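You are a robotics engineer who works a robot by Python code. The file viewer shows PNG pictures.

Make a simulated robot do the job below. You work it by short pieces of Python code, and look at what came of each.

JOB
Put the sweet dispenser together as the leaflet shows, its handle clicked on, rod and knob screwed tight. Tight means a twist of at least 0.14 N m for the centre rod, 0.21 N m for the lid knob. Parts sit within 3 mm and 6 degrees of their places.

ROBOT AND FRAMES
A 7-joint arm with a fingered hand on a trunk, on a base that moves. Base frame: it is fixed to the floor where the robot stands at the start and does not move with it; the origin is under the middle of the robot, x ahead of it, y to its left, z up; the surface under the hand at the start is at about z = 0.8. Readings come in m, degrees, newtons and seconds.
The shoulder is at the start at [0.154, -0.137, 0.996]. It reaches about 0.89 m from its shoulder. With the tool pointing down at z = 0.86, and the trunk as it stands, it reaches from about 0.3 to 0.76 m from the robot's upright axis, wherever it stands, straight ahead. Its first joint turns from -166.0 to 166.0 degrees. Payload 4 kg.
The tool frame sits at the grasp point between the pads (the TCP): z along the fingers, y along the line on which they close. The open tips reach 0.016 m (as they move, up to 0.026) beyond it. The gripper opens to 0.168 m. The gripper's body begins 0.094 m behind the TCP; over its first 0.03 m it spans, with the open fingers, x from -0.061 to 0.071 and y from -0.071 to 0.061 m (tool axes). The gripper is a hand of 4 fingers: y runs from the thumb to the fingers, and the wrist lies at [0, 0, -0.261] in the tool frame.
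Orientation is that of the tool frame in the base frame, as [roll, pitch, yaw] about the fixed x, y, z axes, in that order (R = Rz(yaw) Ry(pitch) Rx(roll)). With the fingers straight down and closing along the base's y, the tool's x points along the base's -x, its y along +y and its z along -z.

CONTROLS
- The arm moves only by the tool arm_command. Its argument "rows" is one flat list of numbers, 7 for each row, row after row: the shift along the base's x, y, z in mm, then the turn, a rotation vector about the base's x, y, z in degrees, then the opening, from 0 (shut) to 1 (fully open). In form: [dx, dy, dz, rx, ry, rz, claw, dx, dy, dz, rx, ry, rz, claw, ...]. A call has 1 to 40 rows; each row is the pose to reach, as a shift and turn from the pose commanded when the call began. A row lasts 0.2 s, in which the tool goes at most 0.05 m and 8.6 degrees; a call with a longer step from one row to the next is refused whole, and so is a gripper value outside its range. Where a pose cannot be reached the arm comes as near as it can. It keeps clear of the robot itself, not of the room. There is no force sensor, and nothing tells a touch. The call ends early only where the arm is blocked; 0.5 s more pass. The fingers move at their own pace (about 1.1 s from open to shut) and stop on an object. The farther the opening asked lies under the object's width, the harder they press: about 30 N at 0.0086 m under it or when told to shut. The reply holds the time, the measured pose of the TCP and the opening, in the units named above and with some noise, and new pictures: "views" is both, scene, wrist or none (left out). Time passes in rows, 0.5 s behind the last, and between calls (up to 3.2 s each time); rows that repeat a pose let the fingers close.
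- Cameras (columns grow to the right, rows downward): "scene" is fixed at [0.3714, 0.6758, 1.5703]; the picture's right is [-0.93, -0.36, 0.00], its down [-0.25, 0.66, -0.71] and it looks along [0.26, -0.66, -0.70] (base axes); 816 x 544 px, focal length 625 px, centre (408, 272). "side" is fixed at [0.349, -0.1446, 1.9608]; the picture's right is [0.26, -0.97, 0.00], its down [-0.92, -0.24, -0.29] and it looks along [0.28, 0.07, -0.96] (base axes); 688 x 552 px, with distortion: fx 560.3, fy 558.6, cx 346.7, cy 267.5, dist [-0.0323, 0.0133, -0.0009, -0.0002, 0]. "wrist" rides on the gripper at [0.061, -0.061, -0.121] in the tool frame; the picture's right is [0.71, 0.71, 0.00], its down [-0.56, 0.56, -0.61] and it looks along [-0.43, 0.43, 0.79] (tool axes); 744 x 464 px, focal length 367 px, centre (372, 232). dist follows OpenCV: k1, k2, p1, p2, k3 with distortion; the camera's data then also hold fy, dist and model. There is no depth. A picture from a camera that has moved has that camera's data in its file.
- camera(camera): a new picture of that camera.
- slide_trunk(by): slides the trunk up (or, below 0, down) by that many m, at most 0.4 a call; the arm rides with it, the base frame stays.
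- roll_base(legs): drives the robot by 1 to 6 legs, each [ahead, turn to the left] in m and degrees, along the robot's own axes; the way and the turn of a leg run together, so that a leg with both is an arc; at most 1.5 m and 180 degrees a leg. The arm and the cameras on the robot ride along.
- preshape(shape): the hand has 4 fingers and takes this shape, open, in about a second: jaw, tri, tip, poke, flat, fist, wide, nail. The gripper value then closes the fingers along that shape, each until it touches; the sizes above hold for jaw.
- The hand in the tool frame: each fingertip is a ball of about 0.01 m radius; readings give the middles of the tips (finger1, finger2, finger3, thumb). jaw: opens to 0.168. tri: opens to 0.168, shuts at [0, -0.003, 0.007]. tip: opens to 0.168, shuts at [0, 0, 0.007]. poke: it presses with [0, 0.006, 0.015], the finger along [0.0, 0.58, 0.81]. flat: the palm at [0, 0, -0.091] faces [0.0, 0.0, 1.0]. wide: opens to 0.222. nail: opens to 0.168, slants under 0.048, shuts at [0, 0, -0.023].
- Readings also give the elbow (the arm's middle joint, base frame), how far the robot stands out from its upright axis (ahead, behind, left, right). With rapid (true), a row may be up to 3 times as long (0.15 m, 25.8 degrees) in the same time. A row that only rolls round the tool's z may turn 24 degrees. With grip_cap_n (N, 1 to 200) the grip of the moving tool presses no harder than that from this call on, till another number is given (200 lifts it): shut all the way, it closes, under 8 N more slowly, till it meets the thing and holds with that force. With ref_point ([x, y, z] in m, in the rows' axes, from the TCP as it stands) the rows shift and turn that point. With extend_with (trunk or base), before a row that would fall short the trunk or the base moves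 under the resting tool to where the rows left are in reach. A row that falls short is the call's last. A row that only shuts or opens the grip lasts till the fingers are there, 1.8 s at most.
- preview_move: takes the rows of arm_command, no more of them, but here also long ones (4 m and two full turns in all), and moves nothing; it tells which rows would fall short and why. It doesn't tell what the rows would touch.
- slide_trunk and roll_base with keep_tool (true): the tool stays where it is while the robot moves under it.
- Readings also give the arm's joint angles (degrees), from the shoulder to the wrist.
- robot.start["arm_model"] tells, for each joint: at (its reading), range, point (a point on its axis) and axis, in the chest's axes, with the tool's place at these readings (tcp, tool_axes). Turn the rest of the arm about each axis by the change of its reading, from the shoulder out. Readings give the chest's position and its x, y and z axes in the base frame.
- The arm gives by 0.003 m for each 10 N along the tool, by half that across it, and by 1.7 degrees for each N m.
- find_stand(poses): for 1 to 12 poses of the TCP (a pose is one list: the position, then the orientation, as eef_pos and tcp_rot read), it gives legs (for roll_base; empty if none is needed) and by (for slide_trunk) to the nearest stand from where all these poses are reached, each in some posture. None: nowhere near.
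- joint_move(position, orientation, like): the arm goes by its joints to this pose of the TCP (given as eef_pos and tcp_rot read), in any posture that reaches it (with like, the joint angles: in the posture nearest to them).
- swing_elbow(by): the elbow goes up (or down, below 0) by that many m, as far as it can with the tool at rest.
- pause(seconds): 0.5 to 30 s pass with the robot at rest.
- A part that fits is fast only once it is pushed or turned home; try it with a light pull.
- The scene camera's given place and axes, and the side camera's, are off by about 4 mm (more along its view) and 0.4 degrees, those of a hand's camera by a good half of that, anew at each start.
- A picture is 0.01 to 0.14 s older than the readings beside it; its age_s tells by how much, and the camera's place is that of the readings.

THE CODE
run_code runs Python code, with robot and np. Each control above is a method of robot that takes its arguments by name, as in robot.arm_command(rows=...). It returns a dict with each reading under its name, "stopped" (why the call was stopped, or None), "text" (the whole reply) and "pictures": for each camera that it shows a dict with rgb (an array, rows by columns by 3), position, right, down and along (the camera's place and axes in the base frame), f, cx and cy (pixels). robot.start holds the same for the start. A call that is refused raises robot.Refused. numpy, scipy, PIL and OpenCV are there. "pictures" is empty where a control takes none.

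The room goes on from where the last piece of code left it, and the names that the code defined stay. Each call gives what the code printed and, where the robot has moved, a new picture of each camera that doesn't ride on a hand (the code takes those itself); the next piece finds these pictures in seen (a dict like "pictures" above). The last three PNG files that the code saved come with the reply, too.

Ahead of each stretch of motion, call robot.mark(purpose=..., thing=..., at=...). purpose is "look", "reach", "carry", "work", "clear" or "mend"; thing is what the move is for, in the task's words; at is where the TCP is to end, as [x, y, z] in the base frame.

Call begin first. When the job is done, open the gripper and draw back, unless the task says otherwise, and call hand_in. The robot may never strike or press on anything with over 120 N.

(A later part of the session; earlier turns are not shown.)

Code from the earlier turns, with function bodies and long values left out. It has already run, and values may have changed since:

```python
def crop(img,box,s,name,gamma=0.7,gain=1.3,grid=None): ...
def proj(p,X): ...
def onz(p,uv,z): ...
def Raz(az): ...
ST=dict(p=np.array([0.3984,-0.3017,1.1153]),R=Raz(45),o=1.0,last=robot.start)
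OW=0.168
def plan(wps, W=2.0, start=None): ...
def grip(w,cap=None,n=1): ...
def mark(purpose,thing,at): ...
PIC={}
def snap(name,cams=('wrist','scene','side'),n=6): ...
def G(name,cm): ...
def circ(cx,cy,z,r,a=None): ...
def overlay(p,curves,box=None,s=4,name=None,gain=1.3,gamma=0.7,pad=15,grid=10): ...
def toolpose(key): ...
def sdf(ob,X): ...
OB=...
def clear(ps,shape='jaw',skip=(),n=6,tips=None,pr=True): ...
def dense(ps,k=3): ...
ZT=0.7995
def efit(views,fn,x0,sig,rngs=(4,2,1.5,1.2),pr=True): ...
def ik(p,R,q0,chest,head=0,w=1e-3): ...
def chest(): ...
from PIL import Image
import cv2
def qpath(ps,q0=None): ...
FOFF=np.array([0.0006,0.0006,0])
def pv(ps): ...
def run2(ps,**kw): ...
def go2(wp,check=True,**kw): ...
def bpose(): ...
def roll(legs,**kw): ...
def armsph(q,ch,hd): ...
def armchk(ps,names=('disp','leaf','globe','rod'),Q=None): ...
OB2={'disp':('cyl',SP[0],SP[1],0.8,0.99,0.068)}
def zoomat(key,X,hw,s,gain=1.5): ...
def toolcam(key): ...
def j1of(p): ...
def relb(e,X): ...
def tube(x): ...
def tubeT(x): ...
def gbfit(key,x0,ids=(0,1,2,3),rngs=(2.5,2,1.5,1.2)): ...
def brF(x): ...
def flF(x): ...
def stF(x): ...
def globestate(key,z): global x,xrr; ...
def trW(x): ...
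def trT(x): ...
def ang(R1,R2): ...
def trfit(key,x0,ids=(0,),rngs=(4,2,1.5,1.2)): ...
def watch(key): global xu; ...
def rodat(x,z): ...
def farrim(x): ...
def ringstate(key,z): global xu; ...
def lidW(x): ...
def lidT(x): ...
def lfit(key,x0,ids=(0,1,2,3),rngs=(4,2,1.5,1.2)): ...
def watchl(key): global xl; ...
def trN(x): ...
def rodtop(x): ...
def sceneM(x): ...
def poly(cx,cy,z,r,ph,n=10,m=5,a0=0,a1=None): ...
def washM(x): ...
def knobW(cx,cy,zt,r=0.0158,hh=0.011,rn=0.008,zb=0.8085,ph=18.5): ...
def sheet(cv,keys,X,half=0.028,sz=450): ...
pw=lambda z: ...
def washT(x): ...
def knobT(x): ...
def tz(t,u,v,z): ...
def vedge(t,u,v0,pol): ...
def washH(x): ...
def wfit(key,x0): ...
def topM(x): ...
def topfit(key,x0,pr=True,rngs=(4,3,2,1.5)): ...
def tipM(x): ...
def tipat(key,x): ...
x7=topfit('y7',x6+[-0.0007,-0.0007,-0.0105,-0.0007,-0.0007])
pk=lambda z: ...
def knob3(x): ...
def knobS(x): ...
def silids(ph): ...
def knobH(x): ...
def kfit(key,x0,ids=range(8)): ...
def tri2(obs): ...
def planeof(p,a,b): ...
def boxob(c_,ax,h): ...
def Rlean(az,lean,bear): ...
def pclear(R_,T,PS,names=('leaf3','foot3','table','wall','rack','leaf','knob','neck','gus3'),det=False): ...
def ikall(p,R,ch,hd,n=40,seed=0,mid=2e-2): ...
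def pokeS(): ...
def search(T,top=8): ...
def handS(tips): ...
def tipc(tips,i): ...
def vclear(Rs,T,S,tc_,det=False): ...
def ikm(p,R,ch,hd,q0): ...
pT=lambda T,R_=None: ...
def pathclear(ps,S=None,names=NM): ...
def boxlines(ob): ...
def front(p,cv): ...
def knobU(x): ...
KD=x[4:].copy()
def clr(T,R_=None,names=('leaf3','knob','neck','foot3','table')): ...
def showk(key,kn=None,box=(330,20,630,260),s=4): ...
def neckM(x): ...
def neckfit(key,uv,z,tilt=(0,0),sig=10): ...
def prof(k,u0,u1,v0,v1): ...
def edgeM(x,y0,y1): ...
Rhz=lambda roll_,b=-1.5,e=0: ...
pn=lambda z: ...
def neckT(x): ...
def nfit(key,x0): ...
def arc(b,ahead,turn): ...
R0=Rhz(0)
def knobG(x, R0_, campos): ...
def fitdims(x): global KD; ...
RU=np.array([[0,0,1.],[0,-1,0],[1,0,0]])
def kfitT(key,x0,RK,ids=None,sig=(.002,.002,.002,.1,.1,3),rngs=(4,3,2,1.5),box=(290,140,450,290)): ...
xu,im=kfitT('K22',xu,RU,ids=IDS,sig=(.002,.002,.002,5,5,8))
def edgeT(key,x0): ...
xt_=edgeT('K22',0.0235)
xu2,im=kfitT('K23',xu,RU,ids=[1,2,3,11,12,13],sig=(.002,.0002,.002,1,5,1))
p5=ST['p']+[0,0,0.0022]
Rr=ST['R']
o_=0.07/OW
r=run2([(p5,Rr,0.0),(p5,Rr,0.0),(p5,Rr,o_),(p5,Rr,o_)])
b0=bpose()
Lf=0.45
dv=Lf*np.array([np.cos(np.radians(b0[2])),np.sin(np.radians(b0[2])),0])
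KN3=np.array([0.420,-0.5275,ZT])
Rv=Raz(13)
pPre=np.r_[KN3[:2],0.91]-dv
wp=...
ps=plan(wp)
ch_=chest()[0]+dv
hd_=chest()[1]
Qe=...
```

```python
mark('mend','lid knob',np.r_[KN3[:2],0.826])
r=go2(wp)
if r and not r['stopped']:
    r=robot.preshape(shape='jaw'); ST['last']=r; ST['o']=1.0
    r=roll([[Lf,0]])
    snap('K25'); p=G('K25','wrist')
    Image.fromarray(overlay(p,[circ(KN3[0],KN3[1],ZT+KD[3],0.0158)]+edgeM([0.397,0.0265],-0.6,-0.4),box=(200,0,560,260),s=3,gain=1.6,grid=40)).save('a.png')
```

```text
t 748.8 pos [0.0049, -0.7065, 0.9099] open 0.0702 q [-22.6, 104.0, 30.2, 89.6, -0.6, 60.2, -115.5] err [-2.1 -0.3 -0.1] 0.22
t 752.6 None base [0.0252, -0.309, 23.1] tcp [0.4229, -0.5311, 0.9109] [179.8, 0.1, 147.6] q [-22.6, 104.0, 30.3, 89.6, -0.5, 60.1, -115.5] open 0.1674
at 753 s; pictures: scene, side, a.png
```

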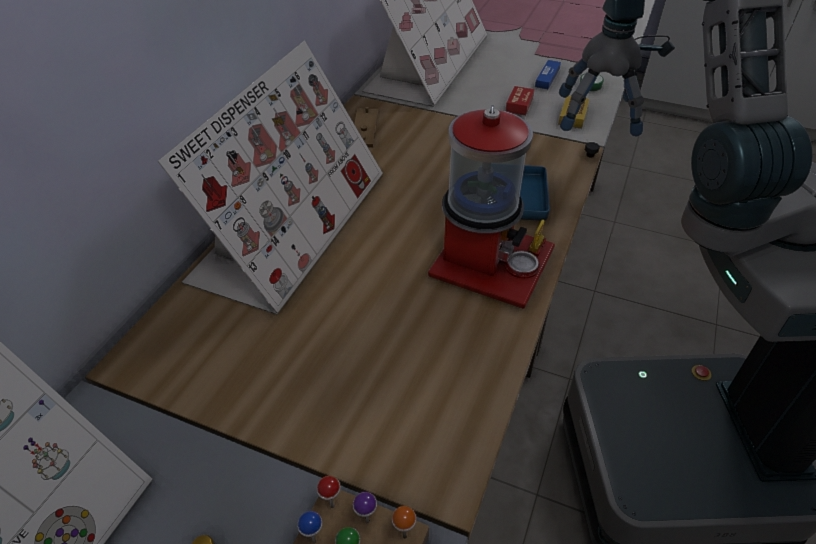

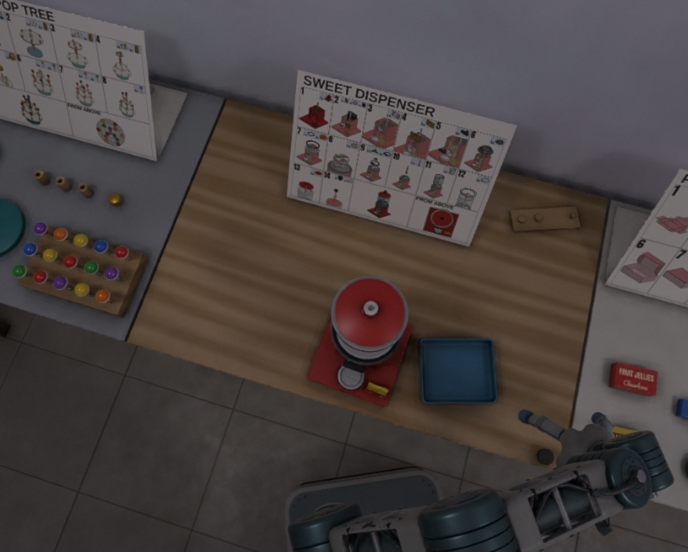

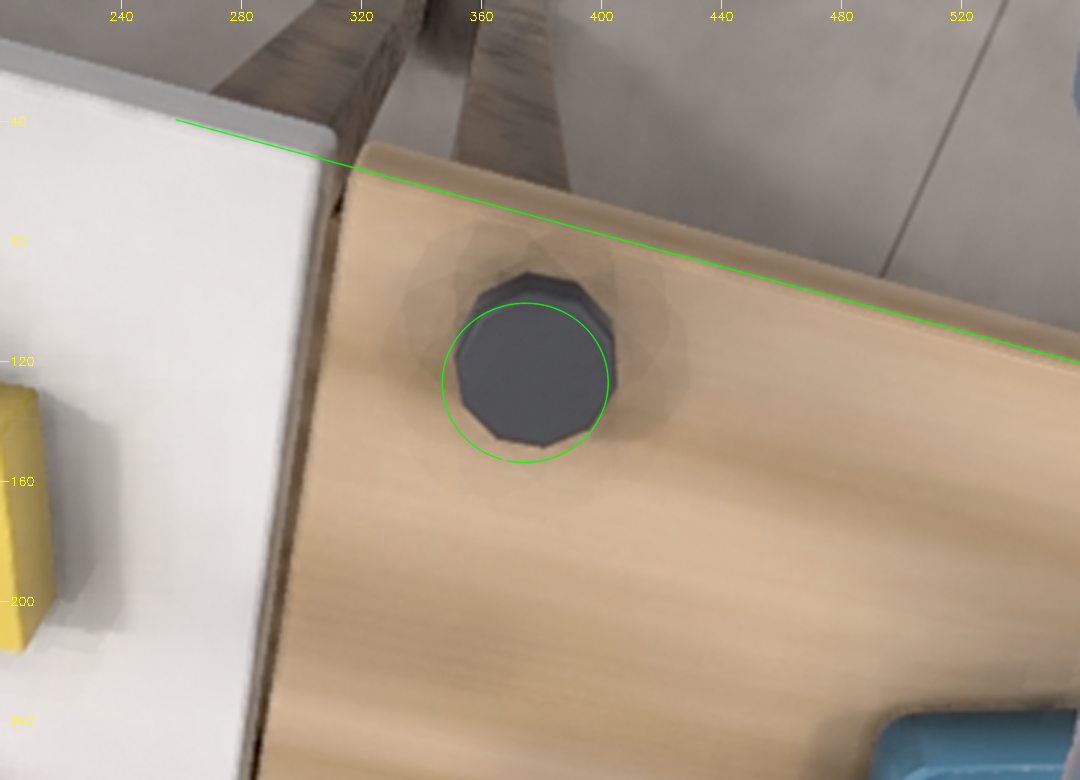

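```python
tc=toolcam('K25'); Pt,Rt=toolpose(('K25','wrist')); zt=Pt[2]-(0.7985+KD[3]-0.001)
c_=onz(tc,(378.5,125.5),zt); cn=onz(tc,(380.5,149),zt); ph0=np.degrees(np.arctan2(cn[1]-c_[1],cn[0]-c_[0]))%36; print(c_,ph0)
x=efit([(tc,silids(ph0))],knobS,[c_[0],c_[1],zt,ph0,0.0158,0.0104],[.003,.003,.0005,3,.0001,.0002],rngs=(4,2,1.5,1.2)); print((x*1e3).round(2))
Kb=Pt+Rt@(x[:3]+FOFF); print(Kb)
tgt=ST['p']+ST['R']@(x[:3]-[0,0,0.0025]); print(tgt)
o_=0.05/OW
ps=plan([(tgt+[0,0,0.025],Rv,None,0.35),(tgt,Rv,None,0.2)]); ps=[(a,b,o_) for a,b,_ in ps]; print(len(ps))
r=run2(ps); print(r['fingertips'])
snap('K26',cams=('wrist',),n=4); tc=toolcam('K26'); ph1=x[3]
xk2=efit([(tc,silids(ph1))],knobS,[0,0,0.0025,ph1,0.0158,0.0104],[.003,.003,.002,3,.00002,.00002],rngs=(5,3,2,1.5,1.2)); print((xk2*1e3).round(2),toolpose(('K26','wrist'))[0])
Image.fromarray(overlay(tc,[knobS(xk2)[i] for i in silids(ph1)],box=(300,140,440,270),s=7,gain=2,grid=20)).save('b.png')
```

```text
[0.00465996 0.00189272 0.08760416] 21.51493288359879
efit med px 0.08 [(0, 7, -0.3), (1, 7, -0.0), (2, 7, 0.1), (3, 7, 0.0), (4, 7, 0.0), (5, 7, -0.3), (16, 7, 0.0), (17, 7, 0.1), (18, 7, 0.1), (19, 7, -0.0)]
[    5.4      1.07    87.56 20308.96    15.83    10.38]
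[ 0.41756845 -0.52578658  0.82322412]
[ 0.41919704 -0.5271352   0.82583708]
9
t 754.9 pos [0.4184, -0.5265, 0.825] open 0.0491 q [-23.4, 104.7, 39.0, 94.0, -0.4, 47.1, -116.2] err [-0.8  0.6 -0.8] 0.36
[[0.0336, -0.0008, 0.0067], [-0.0007, 0.0353, 0.0068], [-0.0347, 0.0003, 0.0064], [0.0002, -0.0353, 0.0074]]
efit med px 0.11 [(0, 7, -0.3), (1, 7, 0.1), (2, 7, 0.1), (3, 7, -0.0), (4, 7, 0.0), (5, 7, -0.1), (16, 7, -0.1), (17, 7, 1.0), (18, 5, -0.3), (19, 7, 0.0)]
[   -0.18    -0.14     1.79 20817.48    15.8     10.4 ] [ 0.41941964 -0.52592895  0.82588201]
at 755 s; pictures: scene, side, b.png
```

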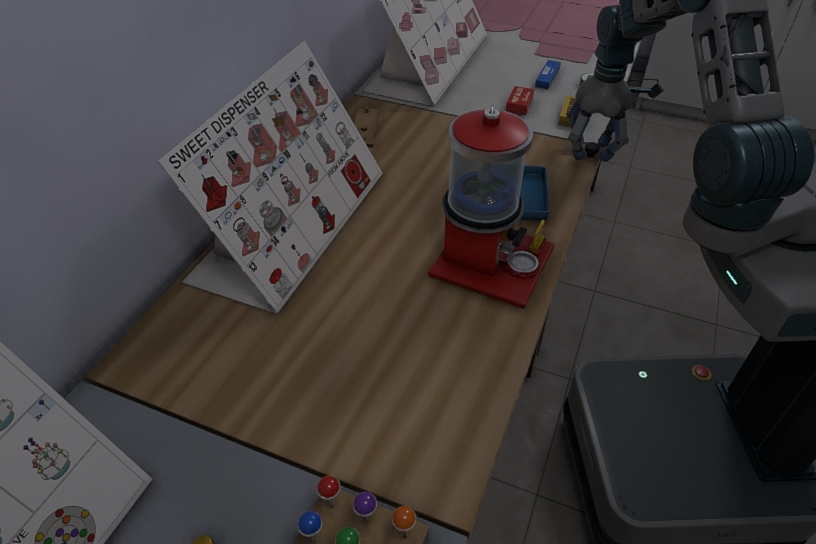

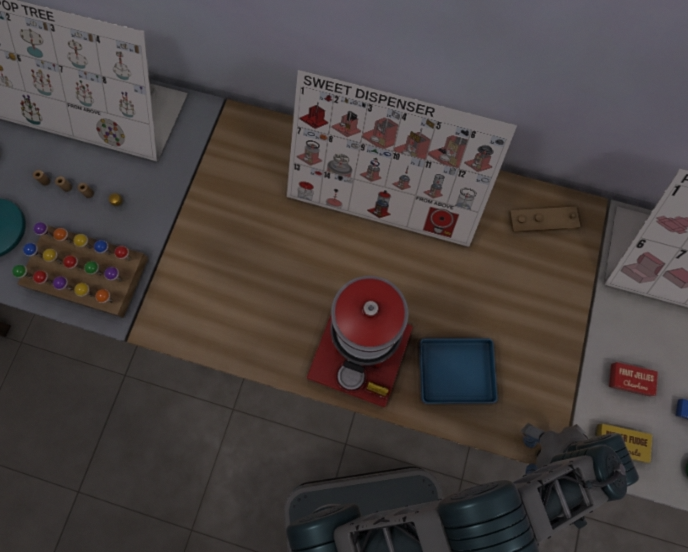

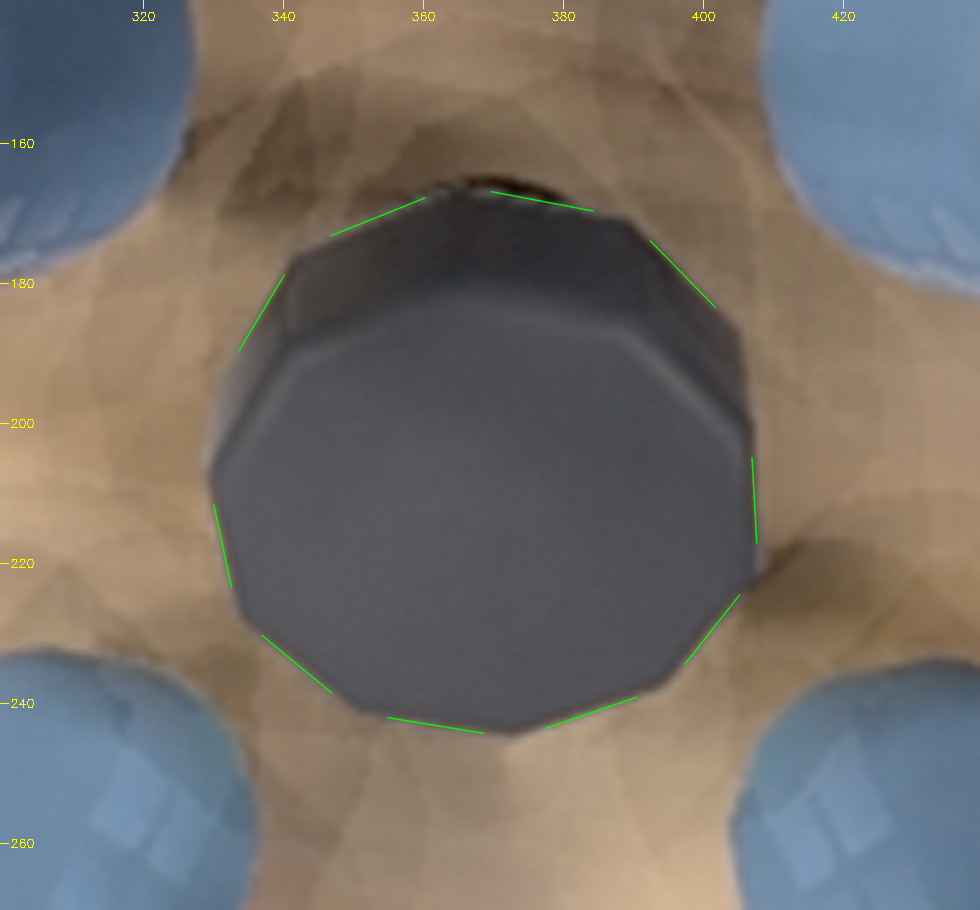

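```python
r=grip(0.0,cap=22,n=5)
snap('K27',cams=('wrist',),n=4)
def kvis(x):
    # edges seen between the four pads
    cx,cy,z,ph,r,hh,nx,ny=x[:8]
    cn=lambda k,zz:np.array([cx+r*np.cos(np.radians(ph+36*k)),cy+r*np.sin(np.radians(ph+36*k)),zz])
    out=[]
    for a0,zz,w in ((135,z,15),(45,z,10),(225,z,10),(-45,z+hh,20)):
        for k in range(-3,11):
            ts=np.linspace(0.06,0.94,23); a=ph+36*(k+ts); m=abs(a-a0-(8 if a0==45 else -8 if a0==225 else 0))<w
            if KSEL is not None: m=KSEL.get((a0,k),np.zeros(23,bool))
            elif m.sum()>=3: KS0[(a0,k)]=m
            if m.sum()>=3: out.append(np.array([cn(k,zz)*(1-t)+cn(k+1,zz)*t for t in ts[m]]))
    return out
def kwatch(key,x0,show=True):
    global KSEL,KS0
    KSEL=None; KS0={}; n_=len(kvis(x0)); KSEL=dict(KS0); tc=toolcam(key)
    x=efit([(tc,list(range(n_)))],kvis,x0,[.001,.001,.0007,3,.00001,.00001,1,1],rngs=(2.5,1.5,1.2),pr=False)
    print(key,'knob',(x[:3]*1e3).round(2),'ph',x[3].round(1),'px',proj(tc,x[None,:3])[0].round(1)); return x,overlay(tc,kvis(x),box=(315,150,430,260),s=6,gain=2,grid=20)
xh,a_=kwatch('K27',np.r_[xk2,0,0])
mark('carry','lid knob',[0.555,-0.129,1.123])
r=go2([(ST['p']+[0,0,0.008],None,None,0.08),(ST['p']+[0.04,0.02,0.012],None,None,0.18)]); print(r['fingertips'])
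snap('K28',cams=('wrist',),n=4); xh,b_=kwatch('K28',xh); Image.fromarray(np.hstack([a_,b_])).save('a.png')
```

```text
t 756.8 pos [0.4185, -0.5266, 0.825] rot [179.7, 0.0, 148.2] open 0.0249 q [-23.4, 104.7, 39.0, 94.0, -0.4, 47.1, -116.2] stopped None err mm [-0.7  0.5 -0.8] deg 0.36
tips [[0.0224, -0.0001, 0.0054], [0.0002, 0.0226, 0.007], [-0.0212, -0.0005, 0.0067], [0.001, -0.0211, 0.0065]]
K27 knob [-0.01  0.84  1.25] ph 21.7 px [371.1 216.3]
t 759.1 pos [0.4574, -0.5073, 0.8378] open 0.025 q [-23.4, 99.0, 38.7, 91.7, -0.4, 49.7, -110.5] err [-1.8 -0.2 -0. ] 0.36
[[0.0224, -0.0001, 0.0054], [0.0002, 0.0226, 0.007], [-0.0212, -0.0005, 0.0067], [0.001, -0.0211, 0.0065]]
K28 knob [0.87 0.11 0.  ] ph 21.7 px [371.4 215.8]
at 759 s; pictures: scene, side, a.png
```

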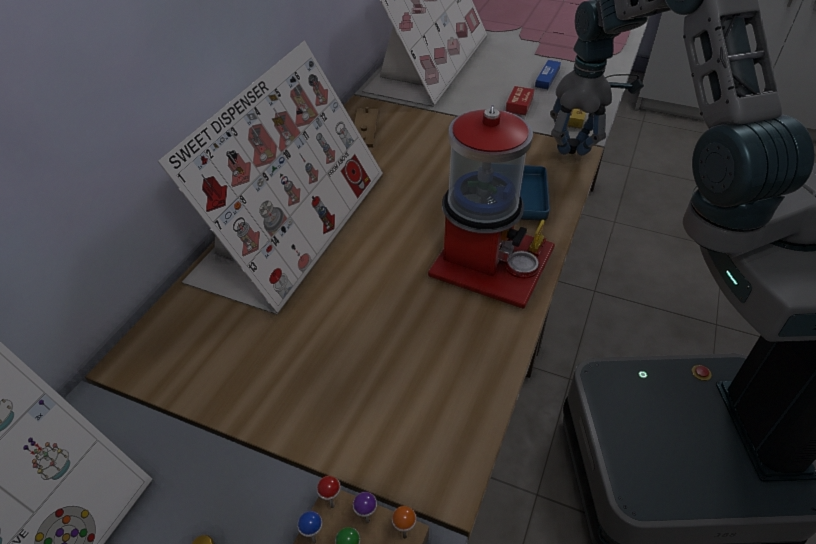

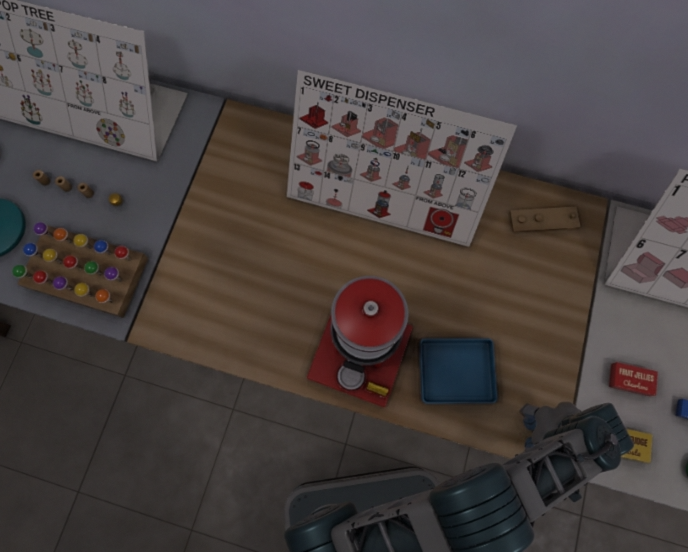

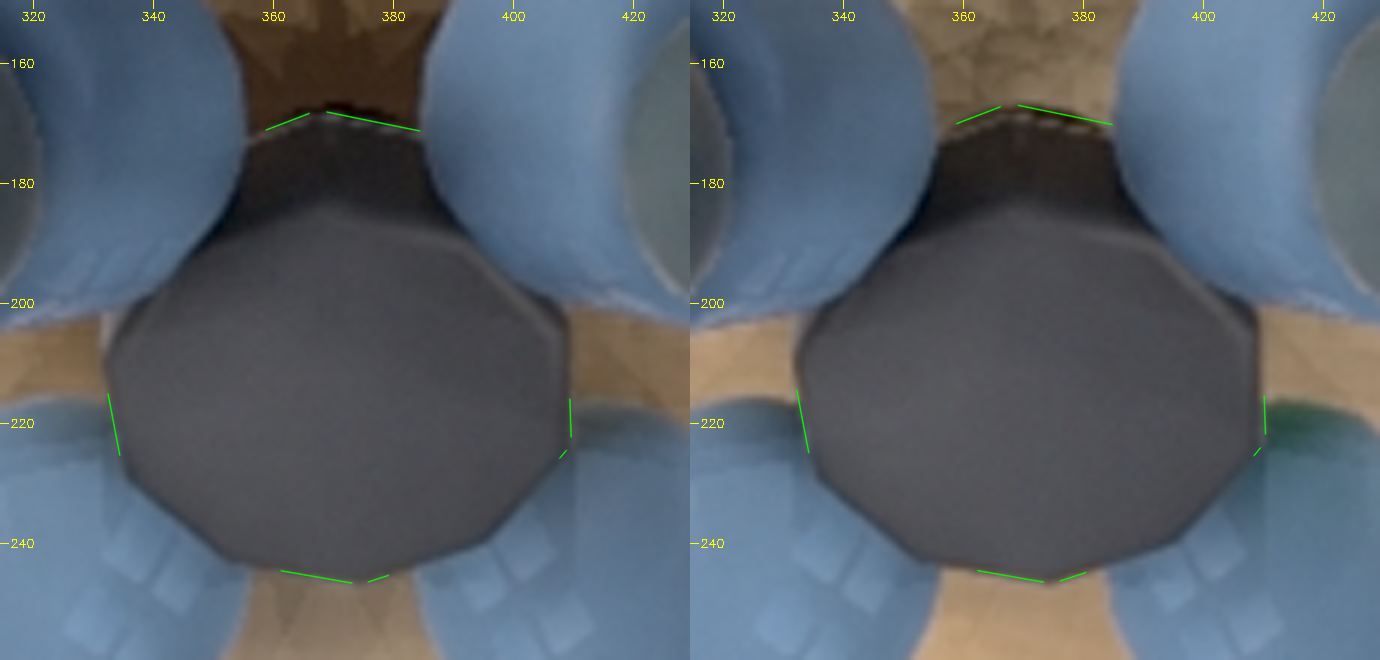

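```python
def ksame(key,ref='K28'):
    a=PIC[key,'wrist']['rgb'][180:235,345:400].astype(np.float32).mean(2); b=PIC[ref,'wrist']['rgb'][180:235,345:400].astype(np.float32).mean(2)
    return ST['last']['opening']>0.02
wp=[([0.50,-0.455,0.862],None,None,0.2),([0.545,-0.335,0.875],None,None,0.2),([0.548,-0.32,0.98],None,None,0.2)]
ps=plan(wp); print(len(ps)); clear(dense(ps),skip=('knob','neck')); armchk(ps,names=('disp','globe','table'))
r=go2(wp); print(r['fingertips'])
snap('K29',cams=('wrist',),n=3); _,b_=kwatch('K29',xh); ims=[b_]
if r['opening']>0.02:
    pS=np.array([0.5548,-0.1285,0])-Rv@(FOFF+[0.0002,0.0008,0])
    wp=[([0.552,-0.29,1.12],None,None,0.2),([0.554,-0.23,1.152],None,None,0.2),([pS[0],pS[1],1.150],None,None,0.2),([pS[0],pS[1],1.138],None,None,0.12)]
    ps=plan(wp); print(len(ps)); clear(dense(ps),skip=('knob','neck')); armchk(ps,names=('disp','globe','table'))
Image.fromarray(np.hstack(ims)).save('a.png')
```

```text
37
clear: tray 20.5(r35,f0), table 21.4(r0,f0), apron 45.9(r0,f0), topring 78.8(r100,f4), globe 81.1(r110,f1), lid 82.7(r106,f4)
arm: {'disp': (251, 36, 5), 'globe': (146, 36, 15), 'table': (225, 36, 3)} ik err 0.0 margin [127.  36.  80.  54.  84.  44.  62.] end [-35.  83.  23.  86.  -0.  71. -83.]
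t 767.0 pos [0.5465, -0.3186, 0.978] open 0.0247 q [-33.4, 81.5, 22.1, 87.6, -0.9, 70.2, -82.4] err [-1.5  1.4 -2. ] 0.36
[[0.0224, -0.0001, 0.0054], [0.0002, 0.0226, 0.007], [-0.0212, -0.0005, 0.0067], [0.001, -0.0211, 0.0065]]
K29 knob [ 1.27 -0.12 -0.51] ph 23.3 px [371.7 215.6]
40
clear: rod 16.3(r119,f1), lidhub 25.8(r119,f0), lid 42.8(r119,f0), topring 66.5(r22,f1), globe 72.1(r20,f1), blue 109.8(r0,f1)
arm: {'disp': (252, 39, 5), 'globe': (228, 39, 5), 'table': (225, 39, 3)} ik err 0.0 margin [129.  54.  96.  58.  82.  12.  89.] end [-35.  56.  17.  63.   0. 100. -56.]
at 767 s; pictures: scene, side, a.png
```

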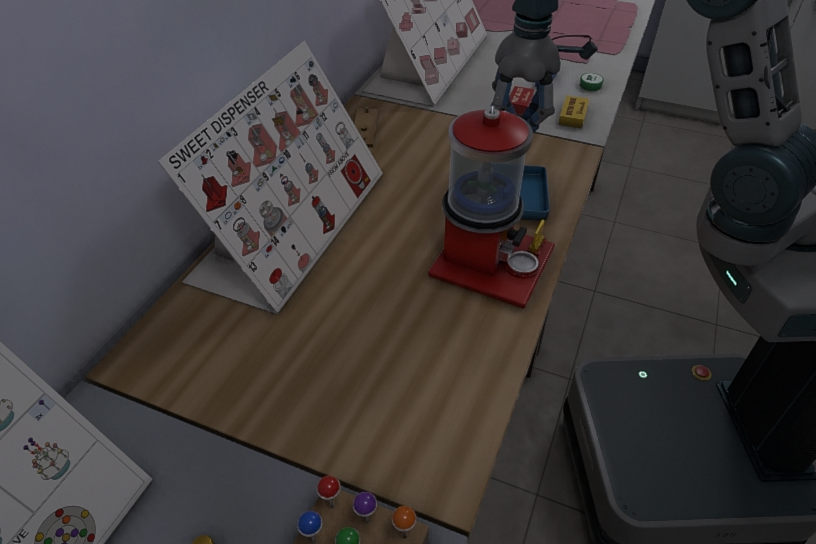

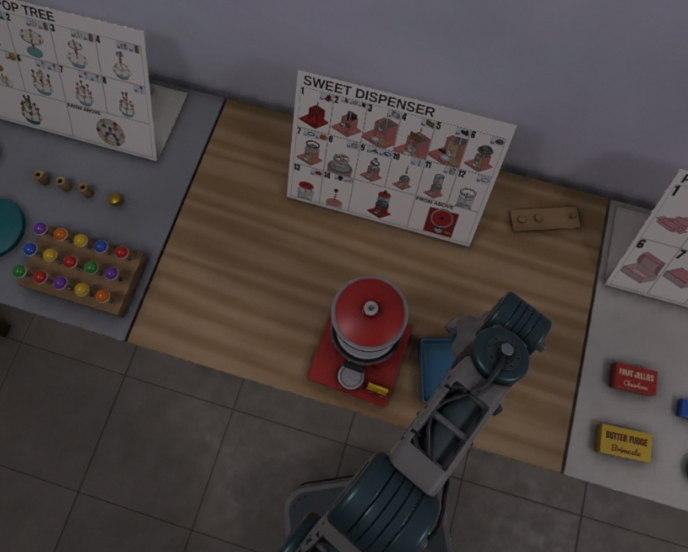

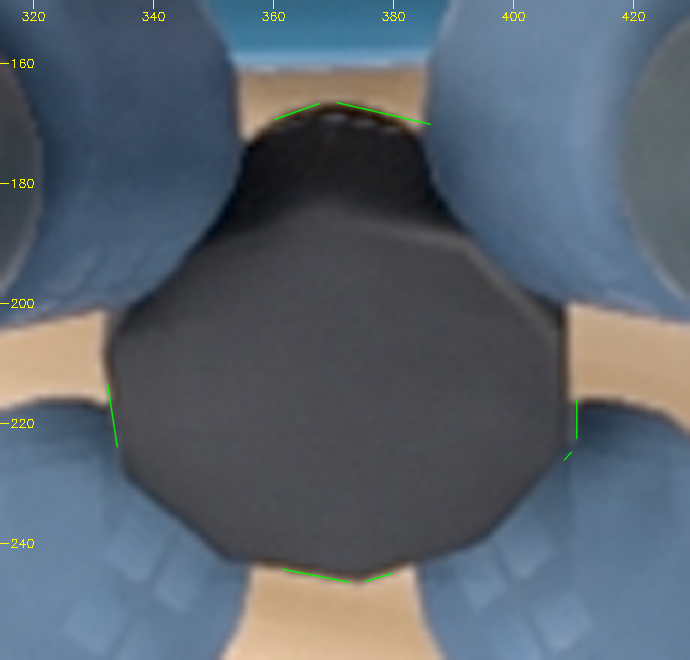

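```python
r=go2(wp); print(r['fingertips'])
snap('K30'); tc=toolcam('K30'); _,b_=kwatch('K30',xh)
Pt,Rt=toolpose(('K30','wrist')); print(Pt)
x5=topfit('K30',[0,0,Pt[2]-1.0637,0,0],rngs=(8,6,4,3,2,1.5)); t5=tipat('K30',x5)
Image.fromarray(b_).save('a.png')
Image.fromarray(np.hstack([overlay(tc,topM(x5)+tipM(t5),box=(240,0,500,260),s=3,grid=20)[:780],cv2.resize(zoomat(('K30','scene'),[0.555,-0.127,1.112],24,16,gain=2),(780,780))])).save('b.png')
```

```text
t 775.6 pos [0.5533, -0.1299, 1.137] open 0.025 q [-15.8, 30.3, 7.2, 76.3, 1.9, 96.3, -51.5] err [-1.4  0.2 -1. ] 0.36
[[0.0219, 0.0001, 0.0067], [-0.0002, 0.0225, 0.0068], [-0.0212, -0.0005, 0.0067], [0.001, -0.0211, 0.0065]]
K30 knob [ 0.74  0.02 -0.18] ph 24.3 px [371.  216.1]
[ 0.55380516 -0.12852167  1.1380874 ]
efit med px 0.11 [(0, 57, 0.0), (1, 21, -0.0), (2, 21, 0.0)]
K30 lid [-0.61  0.43] ring [-0.22  0.09] z 74.2
rod tip in tool [-1.58  0.87 32.2 ]
at 776 s; pictures: scene, side, a.png, b.png
```

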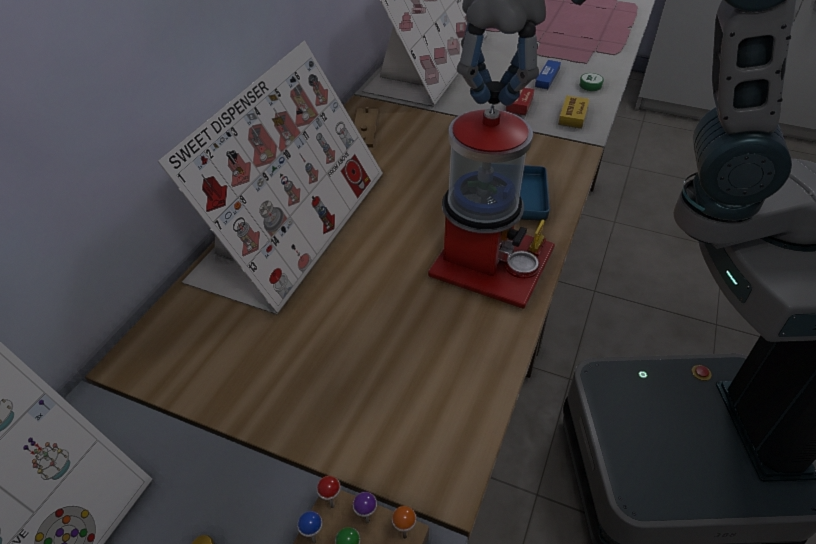

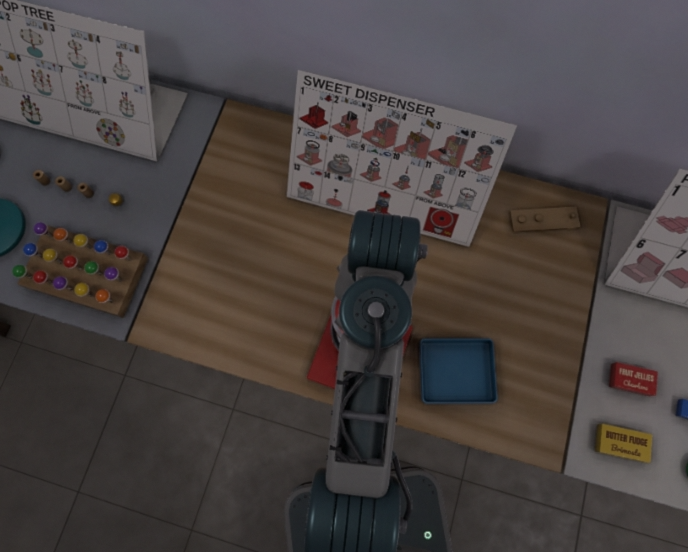

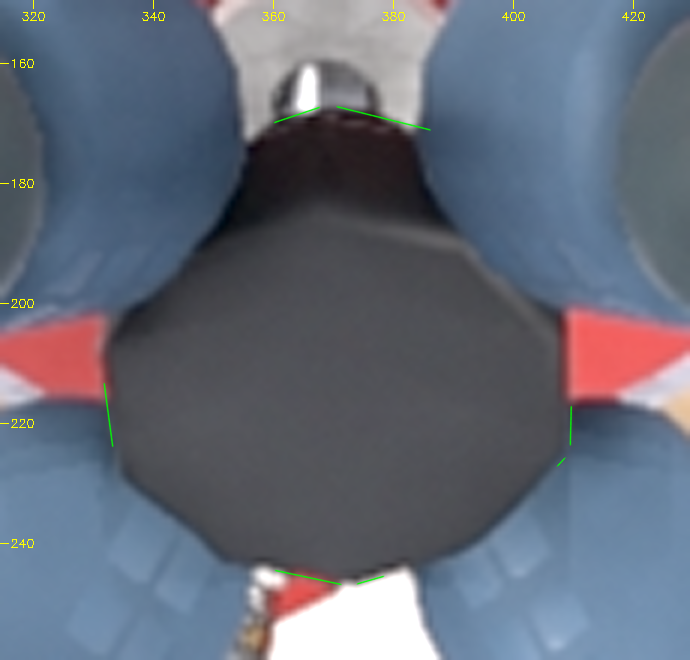

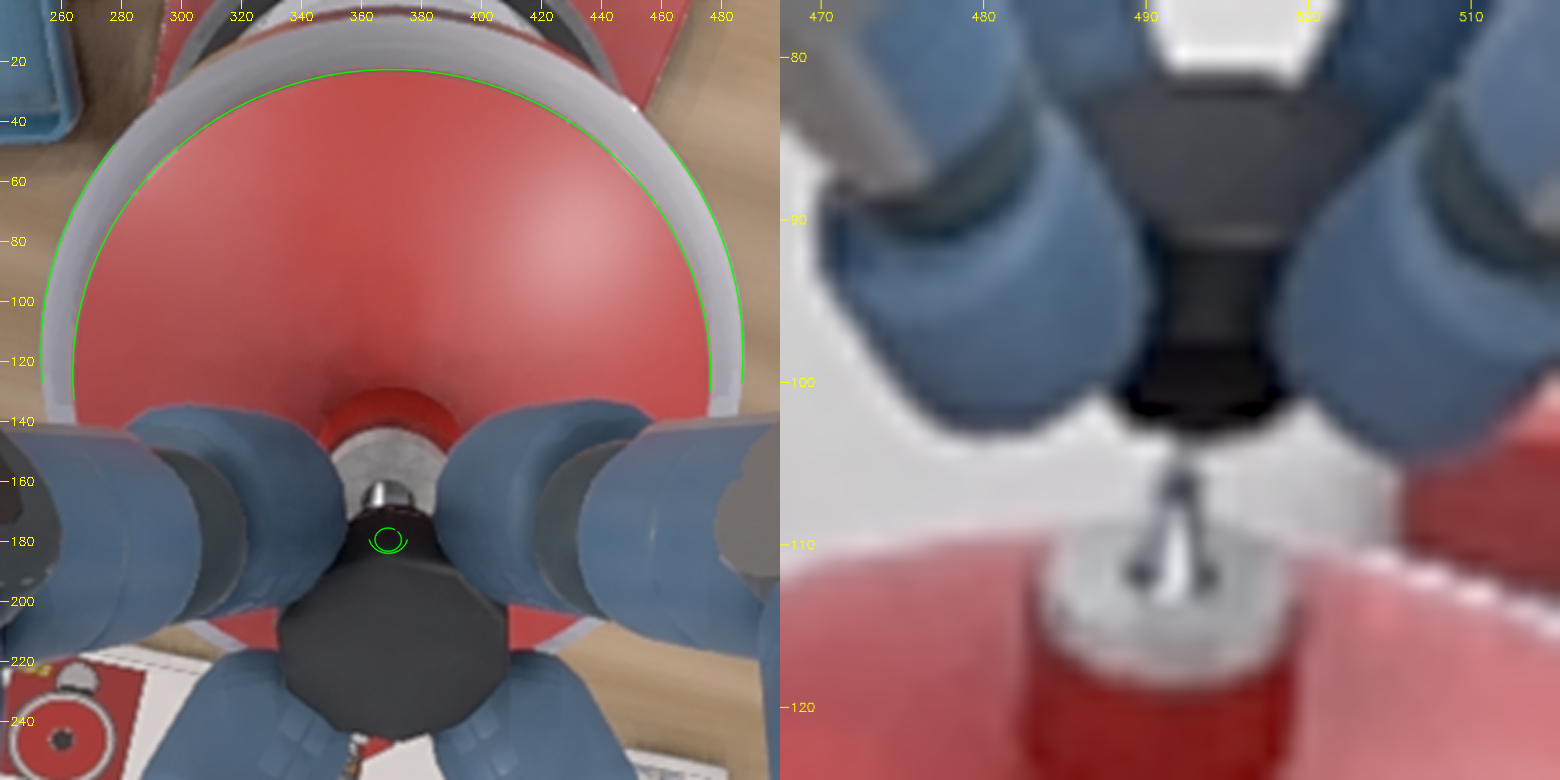

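```python
def narc(key,z=0.0265,x0=(0,0.0005)):
    tc=toolcam(key); f=lambda x:[circ(x[0],x[1],z,0.009,-45+np.arange(-20,27,3))]
    x=efit([(tc,[(0,None)])],f,x0,[.001,.001],rngs=(2,1.5,1.2),pr=False); print(key,'neck',(x*1e3).round(2)); return x
for k in ('K26','K27','K28','K29'): narc(k,x0=(0,0) if k=='K26' else (0,0.0008))
def sideu(key):
    im=PIC[key,'wrist']['rgb'].astype(float).mean(2); o=[]
    for (u0,u1,v0,v1) in ((326,338,207,211),(404,415,206,213)):
        pr_=im[v0:v1,u0:u1].mean(0); g=abs(np.diff(pr_)); i=g.argmax(); w=g[i-1:i+2]; o.append(u0+i+0.5+(w[2]-w[0])/w.sum())
    return np.round(o,2),round(np.mean(o),2)
print([(k,sideu(k)) for k in ('K26','K28','K29','K30')])
KOFF=np.array([0.0001,0.0008,0])
d_=t5-KOFF; p_=ST['p']+ST['R']@np.array([d_[0],d_[1],0.0042])
r=go2([(p_,None,None,0.05)])
snap('K31'); tc=toolcam('K31'); x6=topfit('K31',x5-np.r_[d_[:2],0.0042,d_[:2]]); t6=tipat('K31',x6)
Image.fromarray(np.hstack([overlay(tc,tipM(t6)+[circ(KOFF[0],KOFF[1],0.0265,0.009)],box=(330,140,410,220),s=9.75,gain=2,grid=20)[:780],cv2.resize(zoomat(('K31','scene'),[0.555,-0.127,1.108],16,24,gain=2),(780,780))])).save('b.png')
```

```text
K26 neck [-0.37 -0.13]
K27 neck [-0.46  1.18]
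K28 neck [-0.68  1.08]
K29 neck [-0.66  1.13]
[('K26', (array([329.31, 407.58]), np.float64(368.45))), ('K28', (array([331.77, 409.89]), np.float64(370.83))), ('K29', (array([331.61, 409.36]), np.float64(370.49))), ('K30', (array([331.59, 409.2 ]), np.float64(370.4)))]
t 777.1 pos [0.5549, -0.1311, 1.1321] open 0.025 q [-15.9, 30.5, 7.1, 77.2, 2.1, 95.5, -51.9] err [-1.3 -0.2 -1.7] 0.36
efit med px 0.13 [(0, 57, 0.1), (1, 21, 0.0), (2, 21, 0.0)]
K31 lid [0.37 1.01] ring [0.77 0.64] z 70.39
rod tip in tool [-0.6   1.43 28.39]
at 777 s; pictures: scene, side, b.png
```

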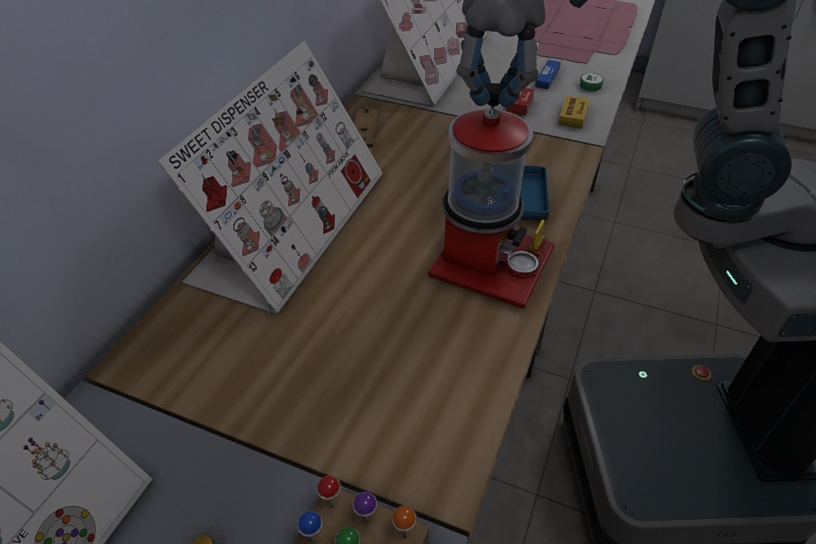

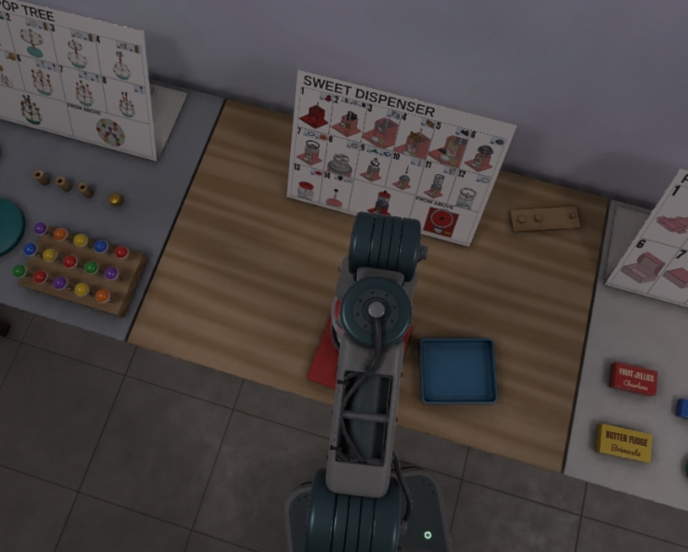

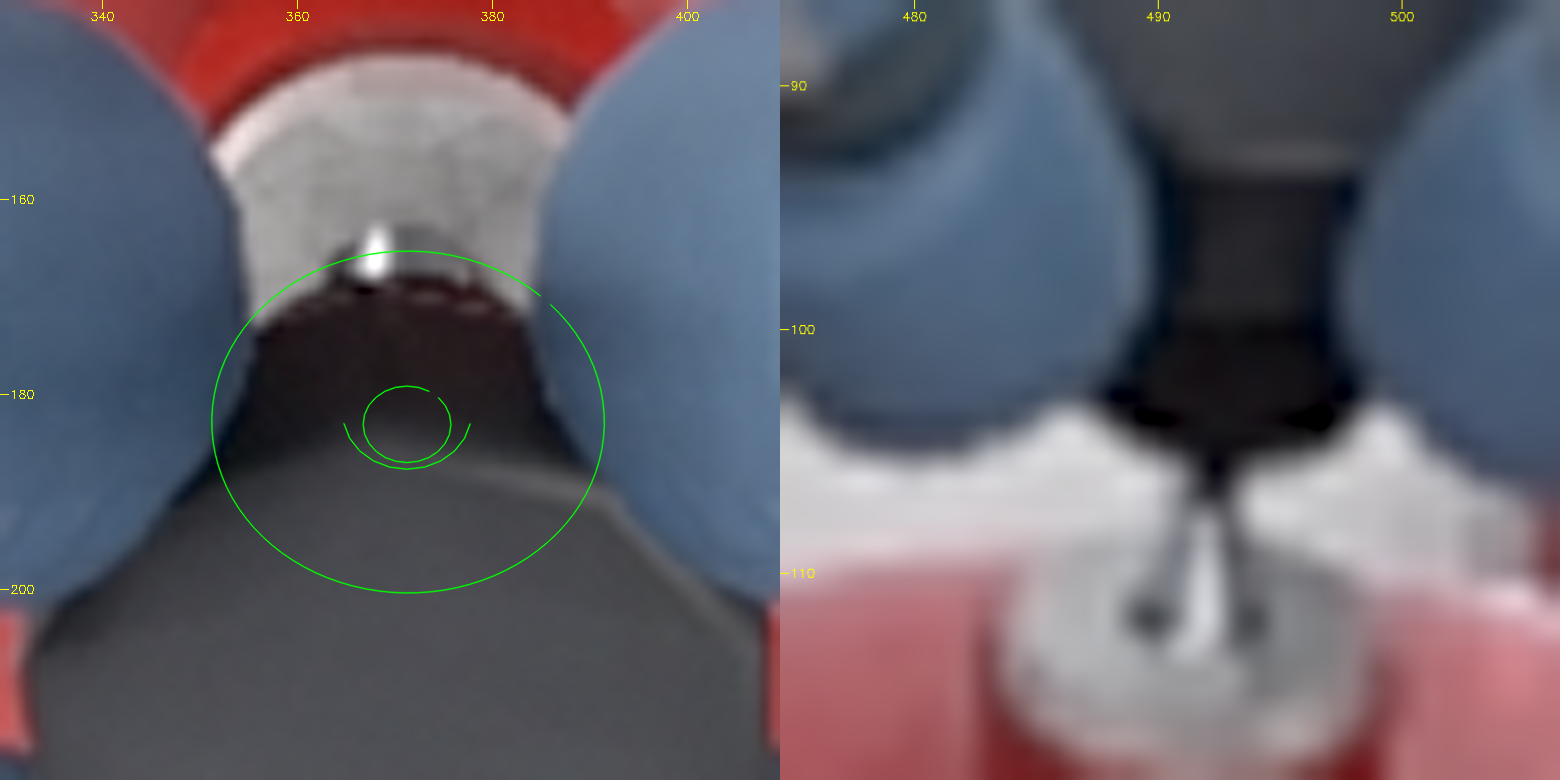

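```python
print(xh if 'xh' in globals() else None, x6)
w,s,sd=snap('K32')
from PIL import Image
Image.fromarray(np.clip(w['rgb'],0,255).astype('uint8')).resize((1488,928),Image.LANCZOS).save('/tmp/w.png')
```

```text
[ 0.00086929  0.00010505  0.000002   21.67414085  0.01580327  0.01040038  0.          0.        ] [0.00036988 0.00100547 0.07038827 0.00076888 0.00063777]
at 777 s; pictures: w.png
```

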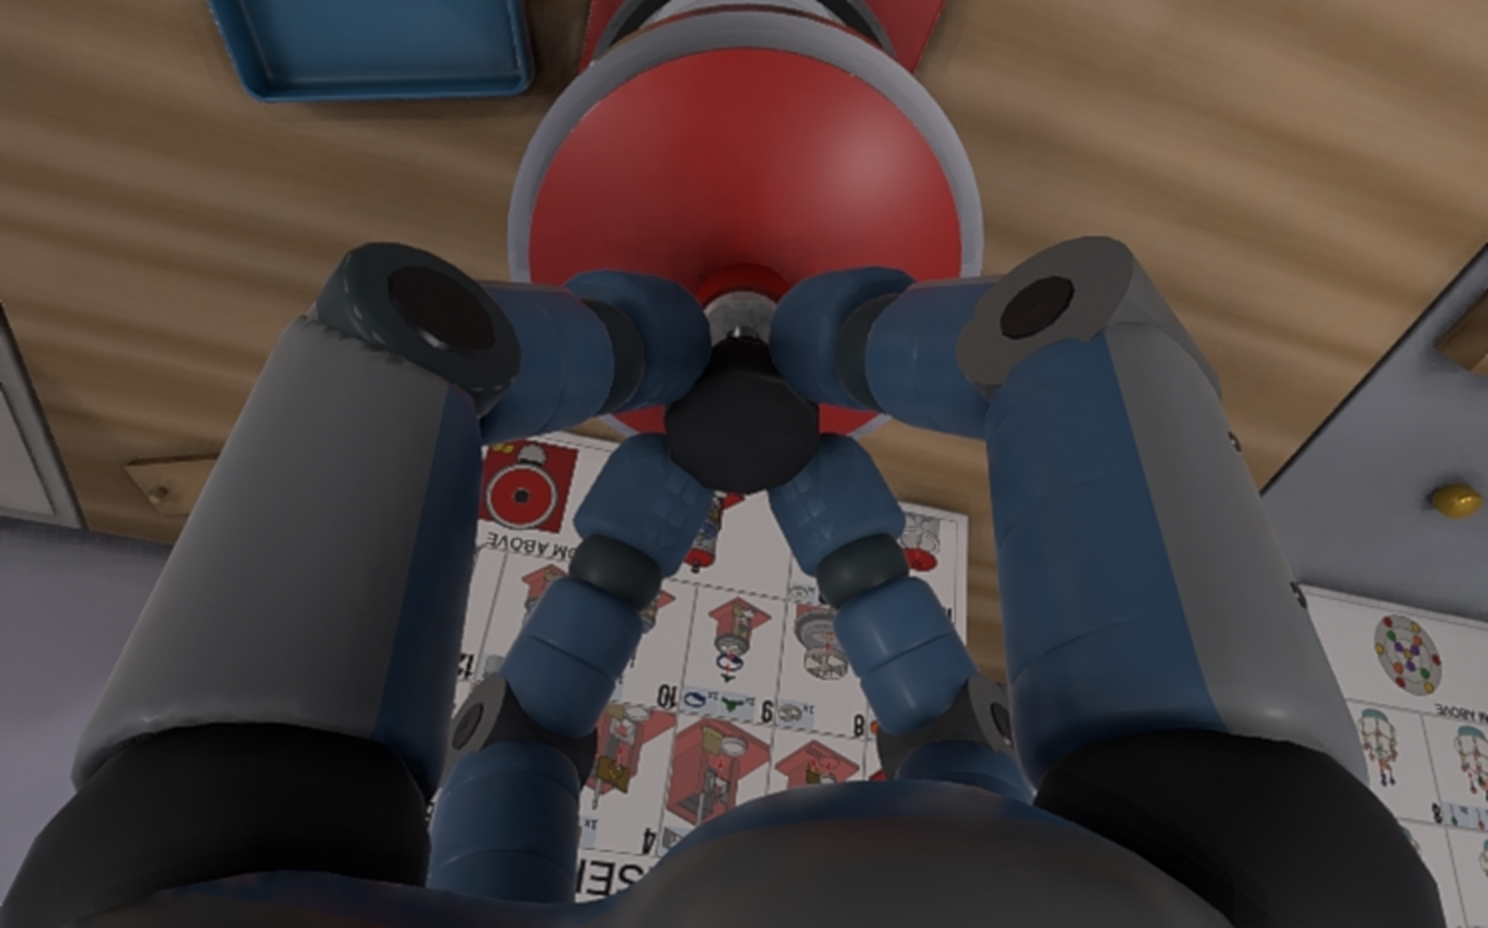

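```python
mark('carry','lid knob',[0.5549,-0.1311,1.125])
p0=ST['p'].copy()
ps=[(p0+[0,0,-0.0055*k/5],ST['R'],0.0) for k in range(1,6)]
r=run2(ps)
snap('K33')
x7=topfit(('K33','wrist'),x6+[0,0,-0.0055,0,0]); tipat('K33',x7) if False else None
xk,im=kwatch(('K33','wrist'),xh)
Image.fromarray(im).save('/tmp/a.png')
Image.fromarray(np.hstack([crop(G(k,'wrist')['rgb'],(320,120,425,260),6,None,gain=2,grid=20) for k in ('K32','K33')])).save('/tmp/b.png')
print(r['fingertips'],r['tcp_rot'])
```

```text
t 778.7 pos [0.5547, -0.1306, 1.1275] open 0.025 q [-16.1, 30.6, 6.9, 78.6, 2.7, 94.3, -52.4] err [-1.5  0.3 -0.8] 0.36
Traceback (most recent call last):
  File "code448", line 6, in <module>
    x7=topfit(('K33','wrist'),x6+[0,0,-0.0055,0,0]); tipat('K33',x7) if False else None
  File "code377", line 5, in topfit
    tc=toolcam(key); x=efit([(tc,[0,1,2])],topM,x0,[.003,.003,.002,.003,.003],rngs=rngs,pr=pr)
  File "code205", line 2, in toolcam
    p=dict(G(key,'wrist')); Pt,Rt=toolpose((key,'wrist')); p['position']=Rt.T@(np.array(p['position'])-Pt)-FOFF
           ~^^^^^^^^^^^^^
  File "code8", line 10, in G
    def G(name,cm): return cor(PIC[name,cm],dp=DP.get((name,cm)))
                               ~~~^^^^^^^^^
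KeyError: (('K33', 'wrist'), 'wrist')
at 779 s; pictures: scene, side
```

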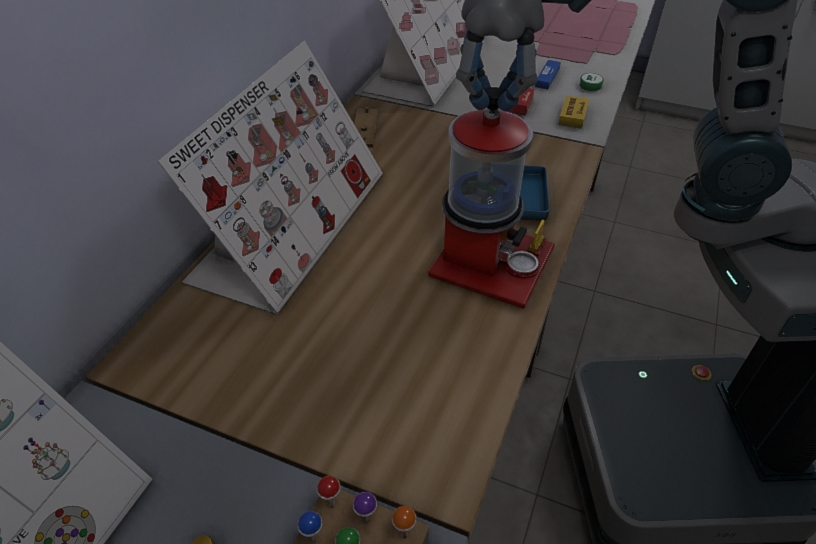

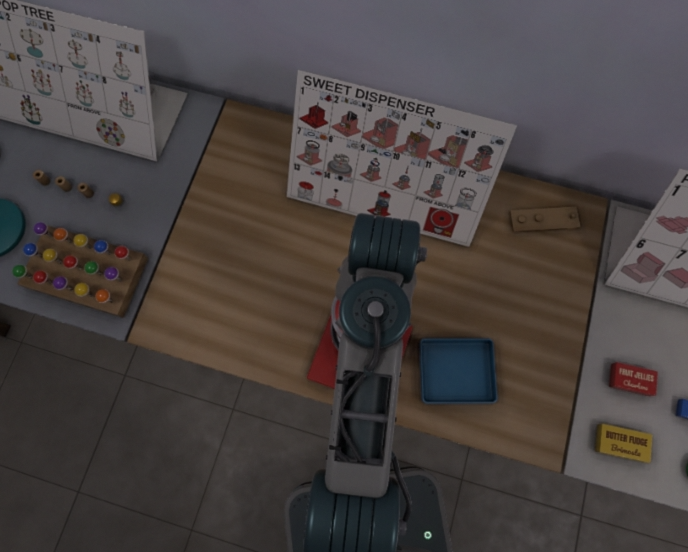

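```python
x7=topfit('K33',x6+[0,0,-0.0055,0,0]); tipat('K33',x7)
xk,im=kwatch('K33',xh); kwatch('K32',xh); topfit('K32',x6)
Image.fromarray(im).save('/tmp/a.png')
Image.fromarray(np.hstack([crop(G(k,'wrist')['rgb'],(320,120,425,260),6,None,gain=2,grid=20) for k in ('K32','K33')])).save('/tmp/b.png')
Image.fromarray(np.hstack([zoomat((k,'scene'),[0.5549,-0.127,1.11],30,10,2) for k in ('K32','K33')])).save('/tmp/c.png')
print(r['fingertips'],r['tcp_rot'])
```

```text
efit med px 0.16 [(0, 57, 0.1), (1, 21, -0.0), (2, 21, 0.0)]
K33 lid [0.4  0.68] ring [0.79 0.32] z 64.3
rod tip in tool [-0.57  1.11 22.3 ]
K33 knob [ 0.89 -0.14 -0.28] ph 24.1 px [371.  215.8]
K32 knob [ 0.73 -0.04 -0.31] ph 24.6 px [370.9 216.3]
efit med px 0.13 [(0, 57, 0.1), (1, 21, 0.0), (2, 21, 0.0)]
K32 lid [0.37 1.  ] ring [0.77 0.64] z 70.4
[[0.0219, 0.0001, 0.0067], [-0.0002, 0.0225, 0.0068], [-0.0212, -0.0005, 0.0067], [0.001, -0.0211, 0.0065]] [179.7, 0.0, 148.2]
at 779 s; pictures: a.png, b.png, c.png
```

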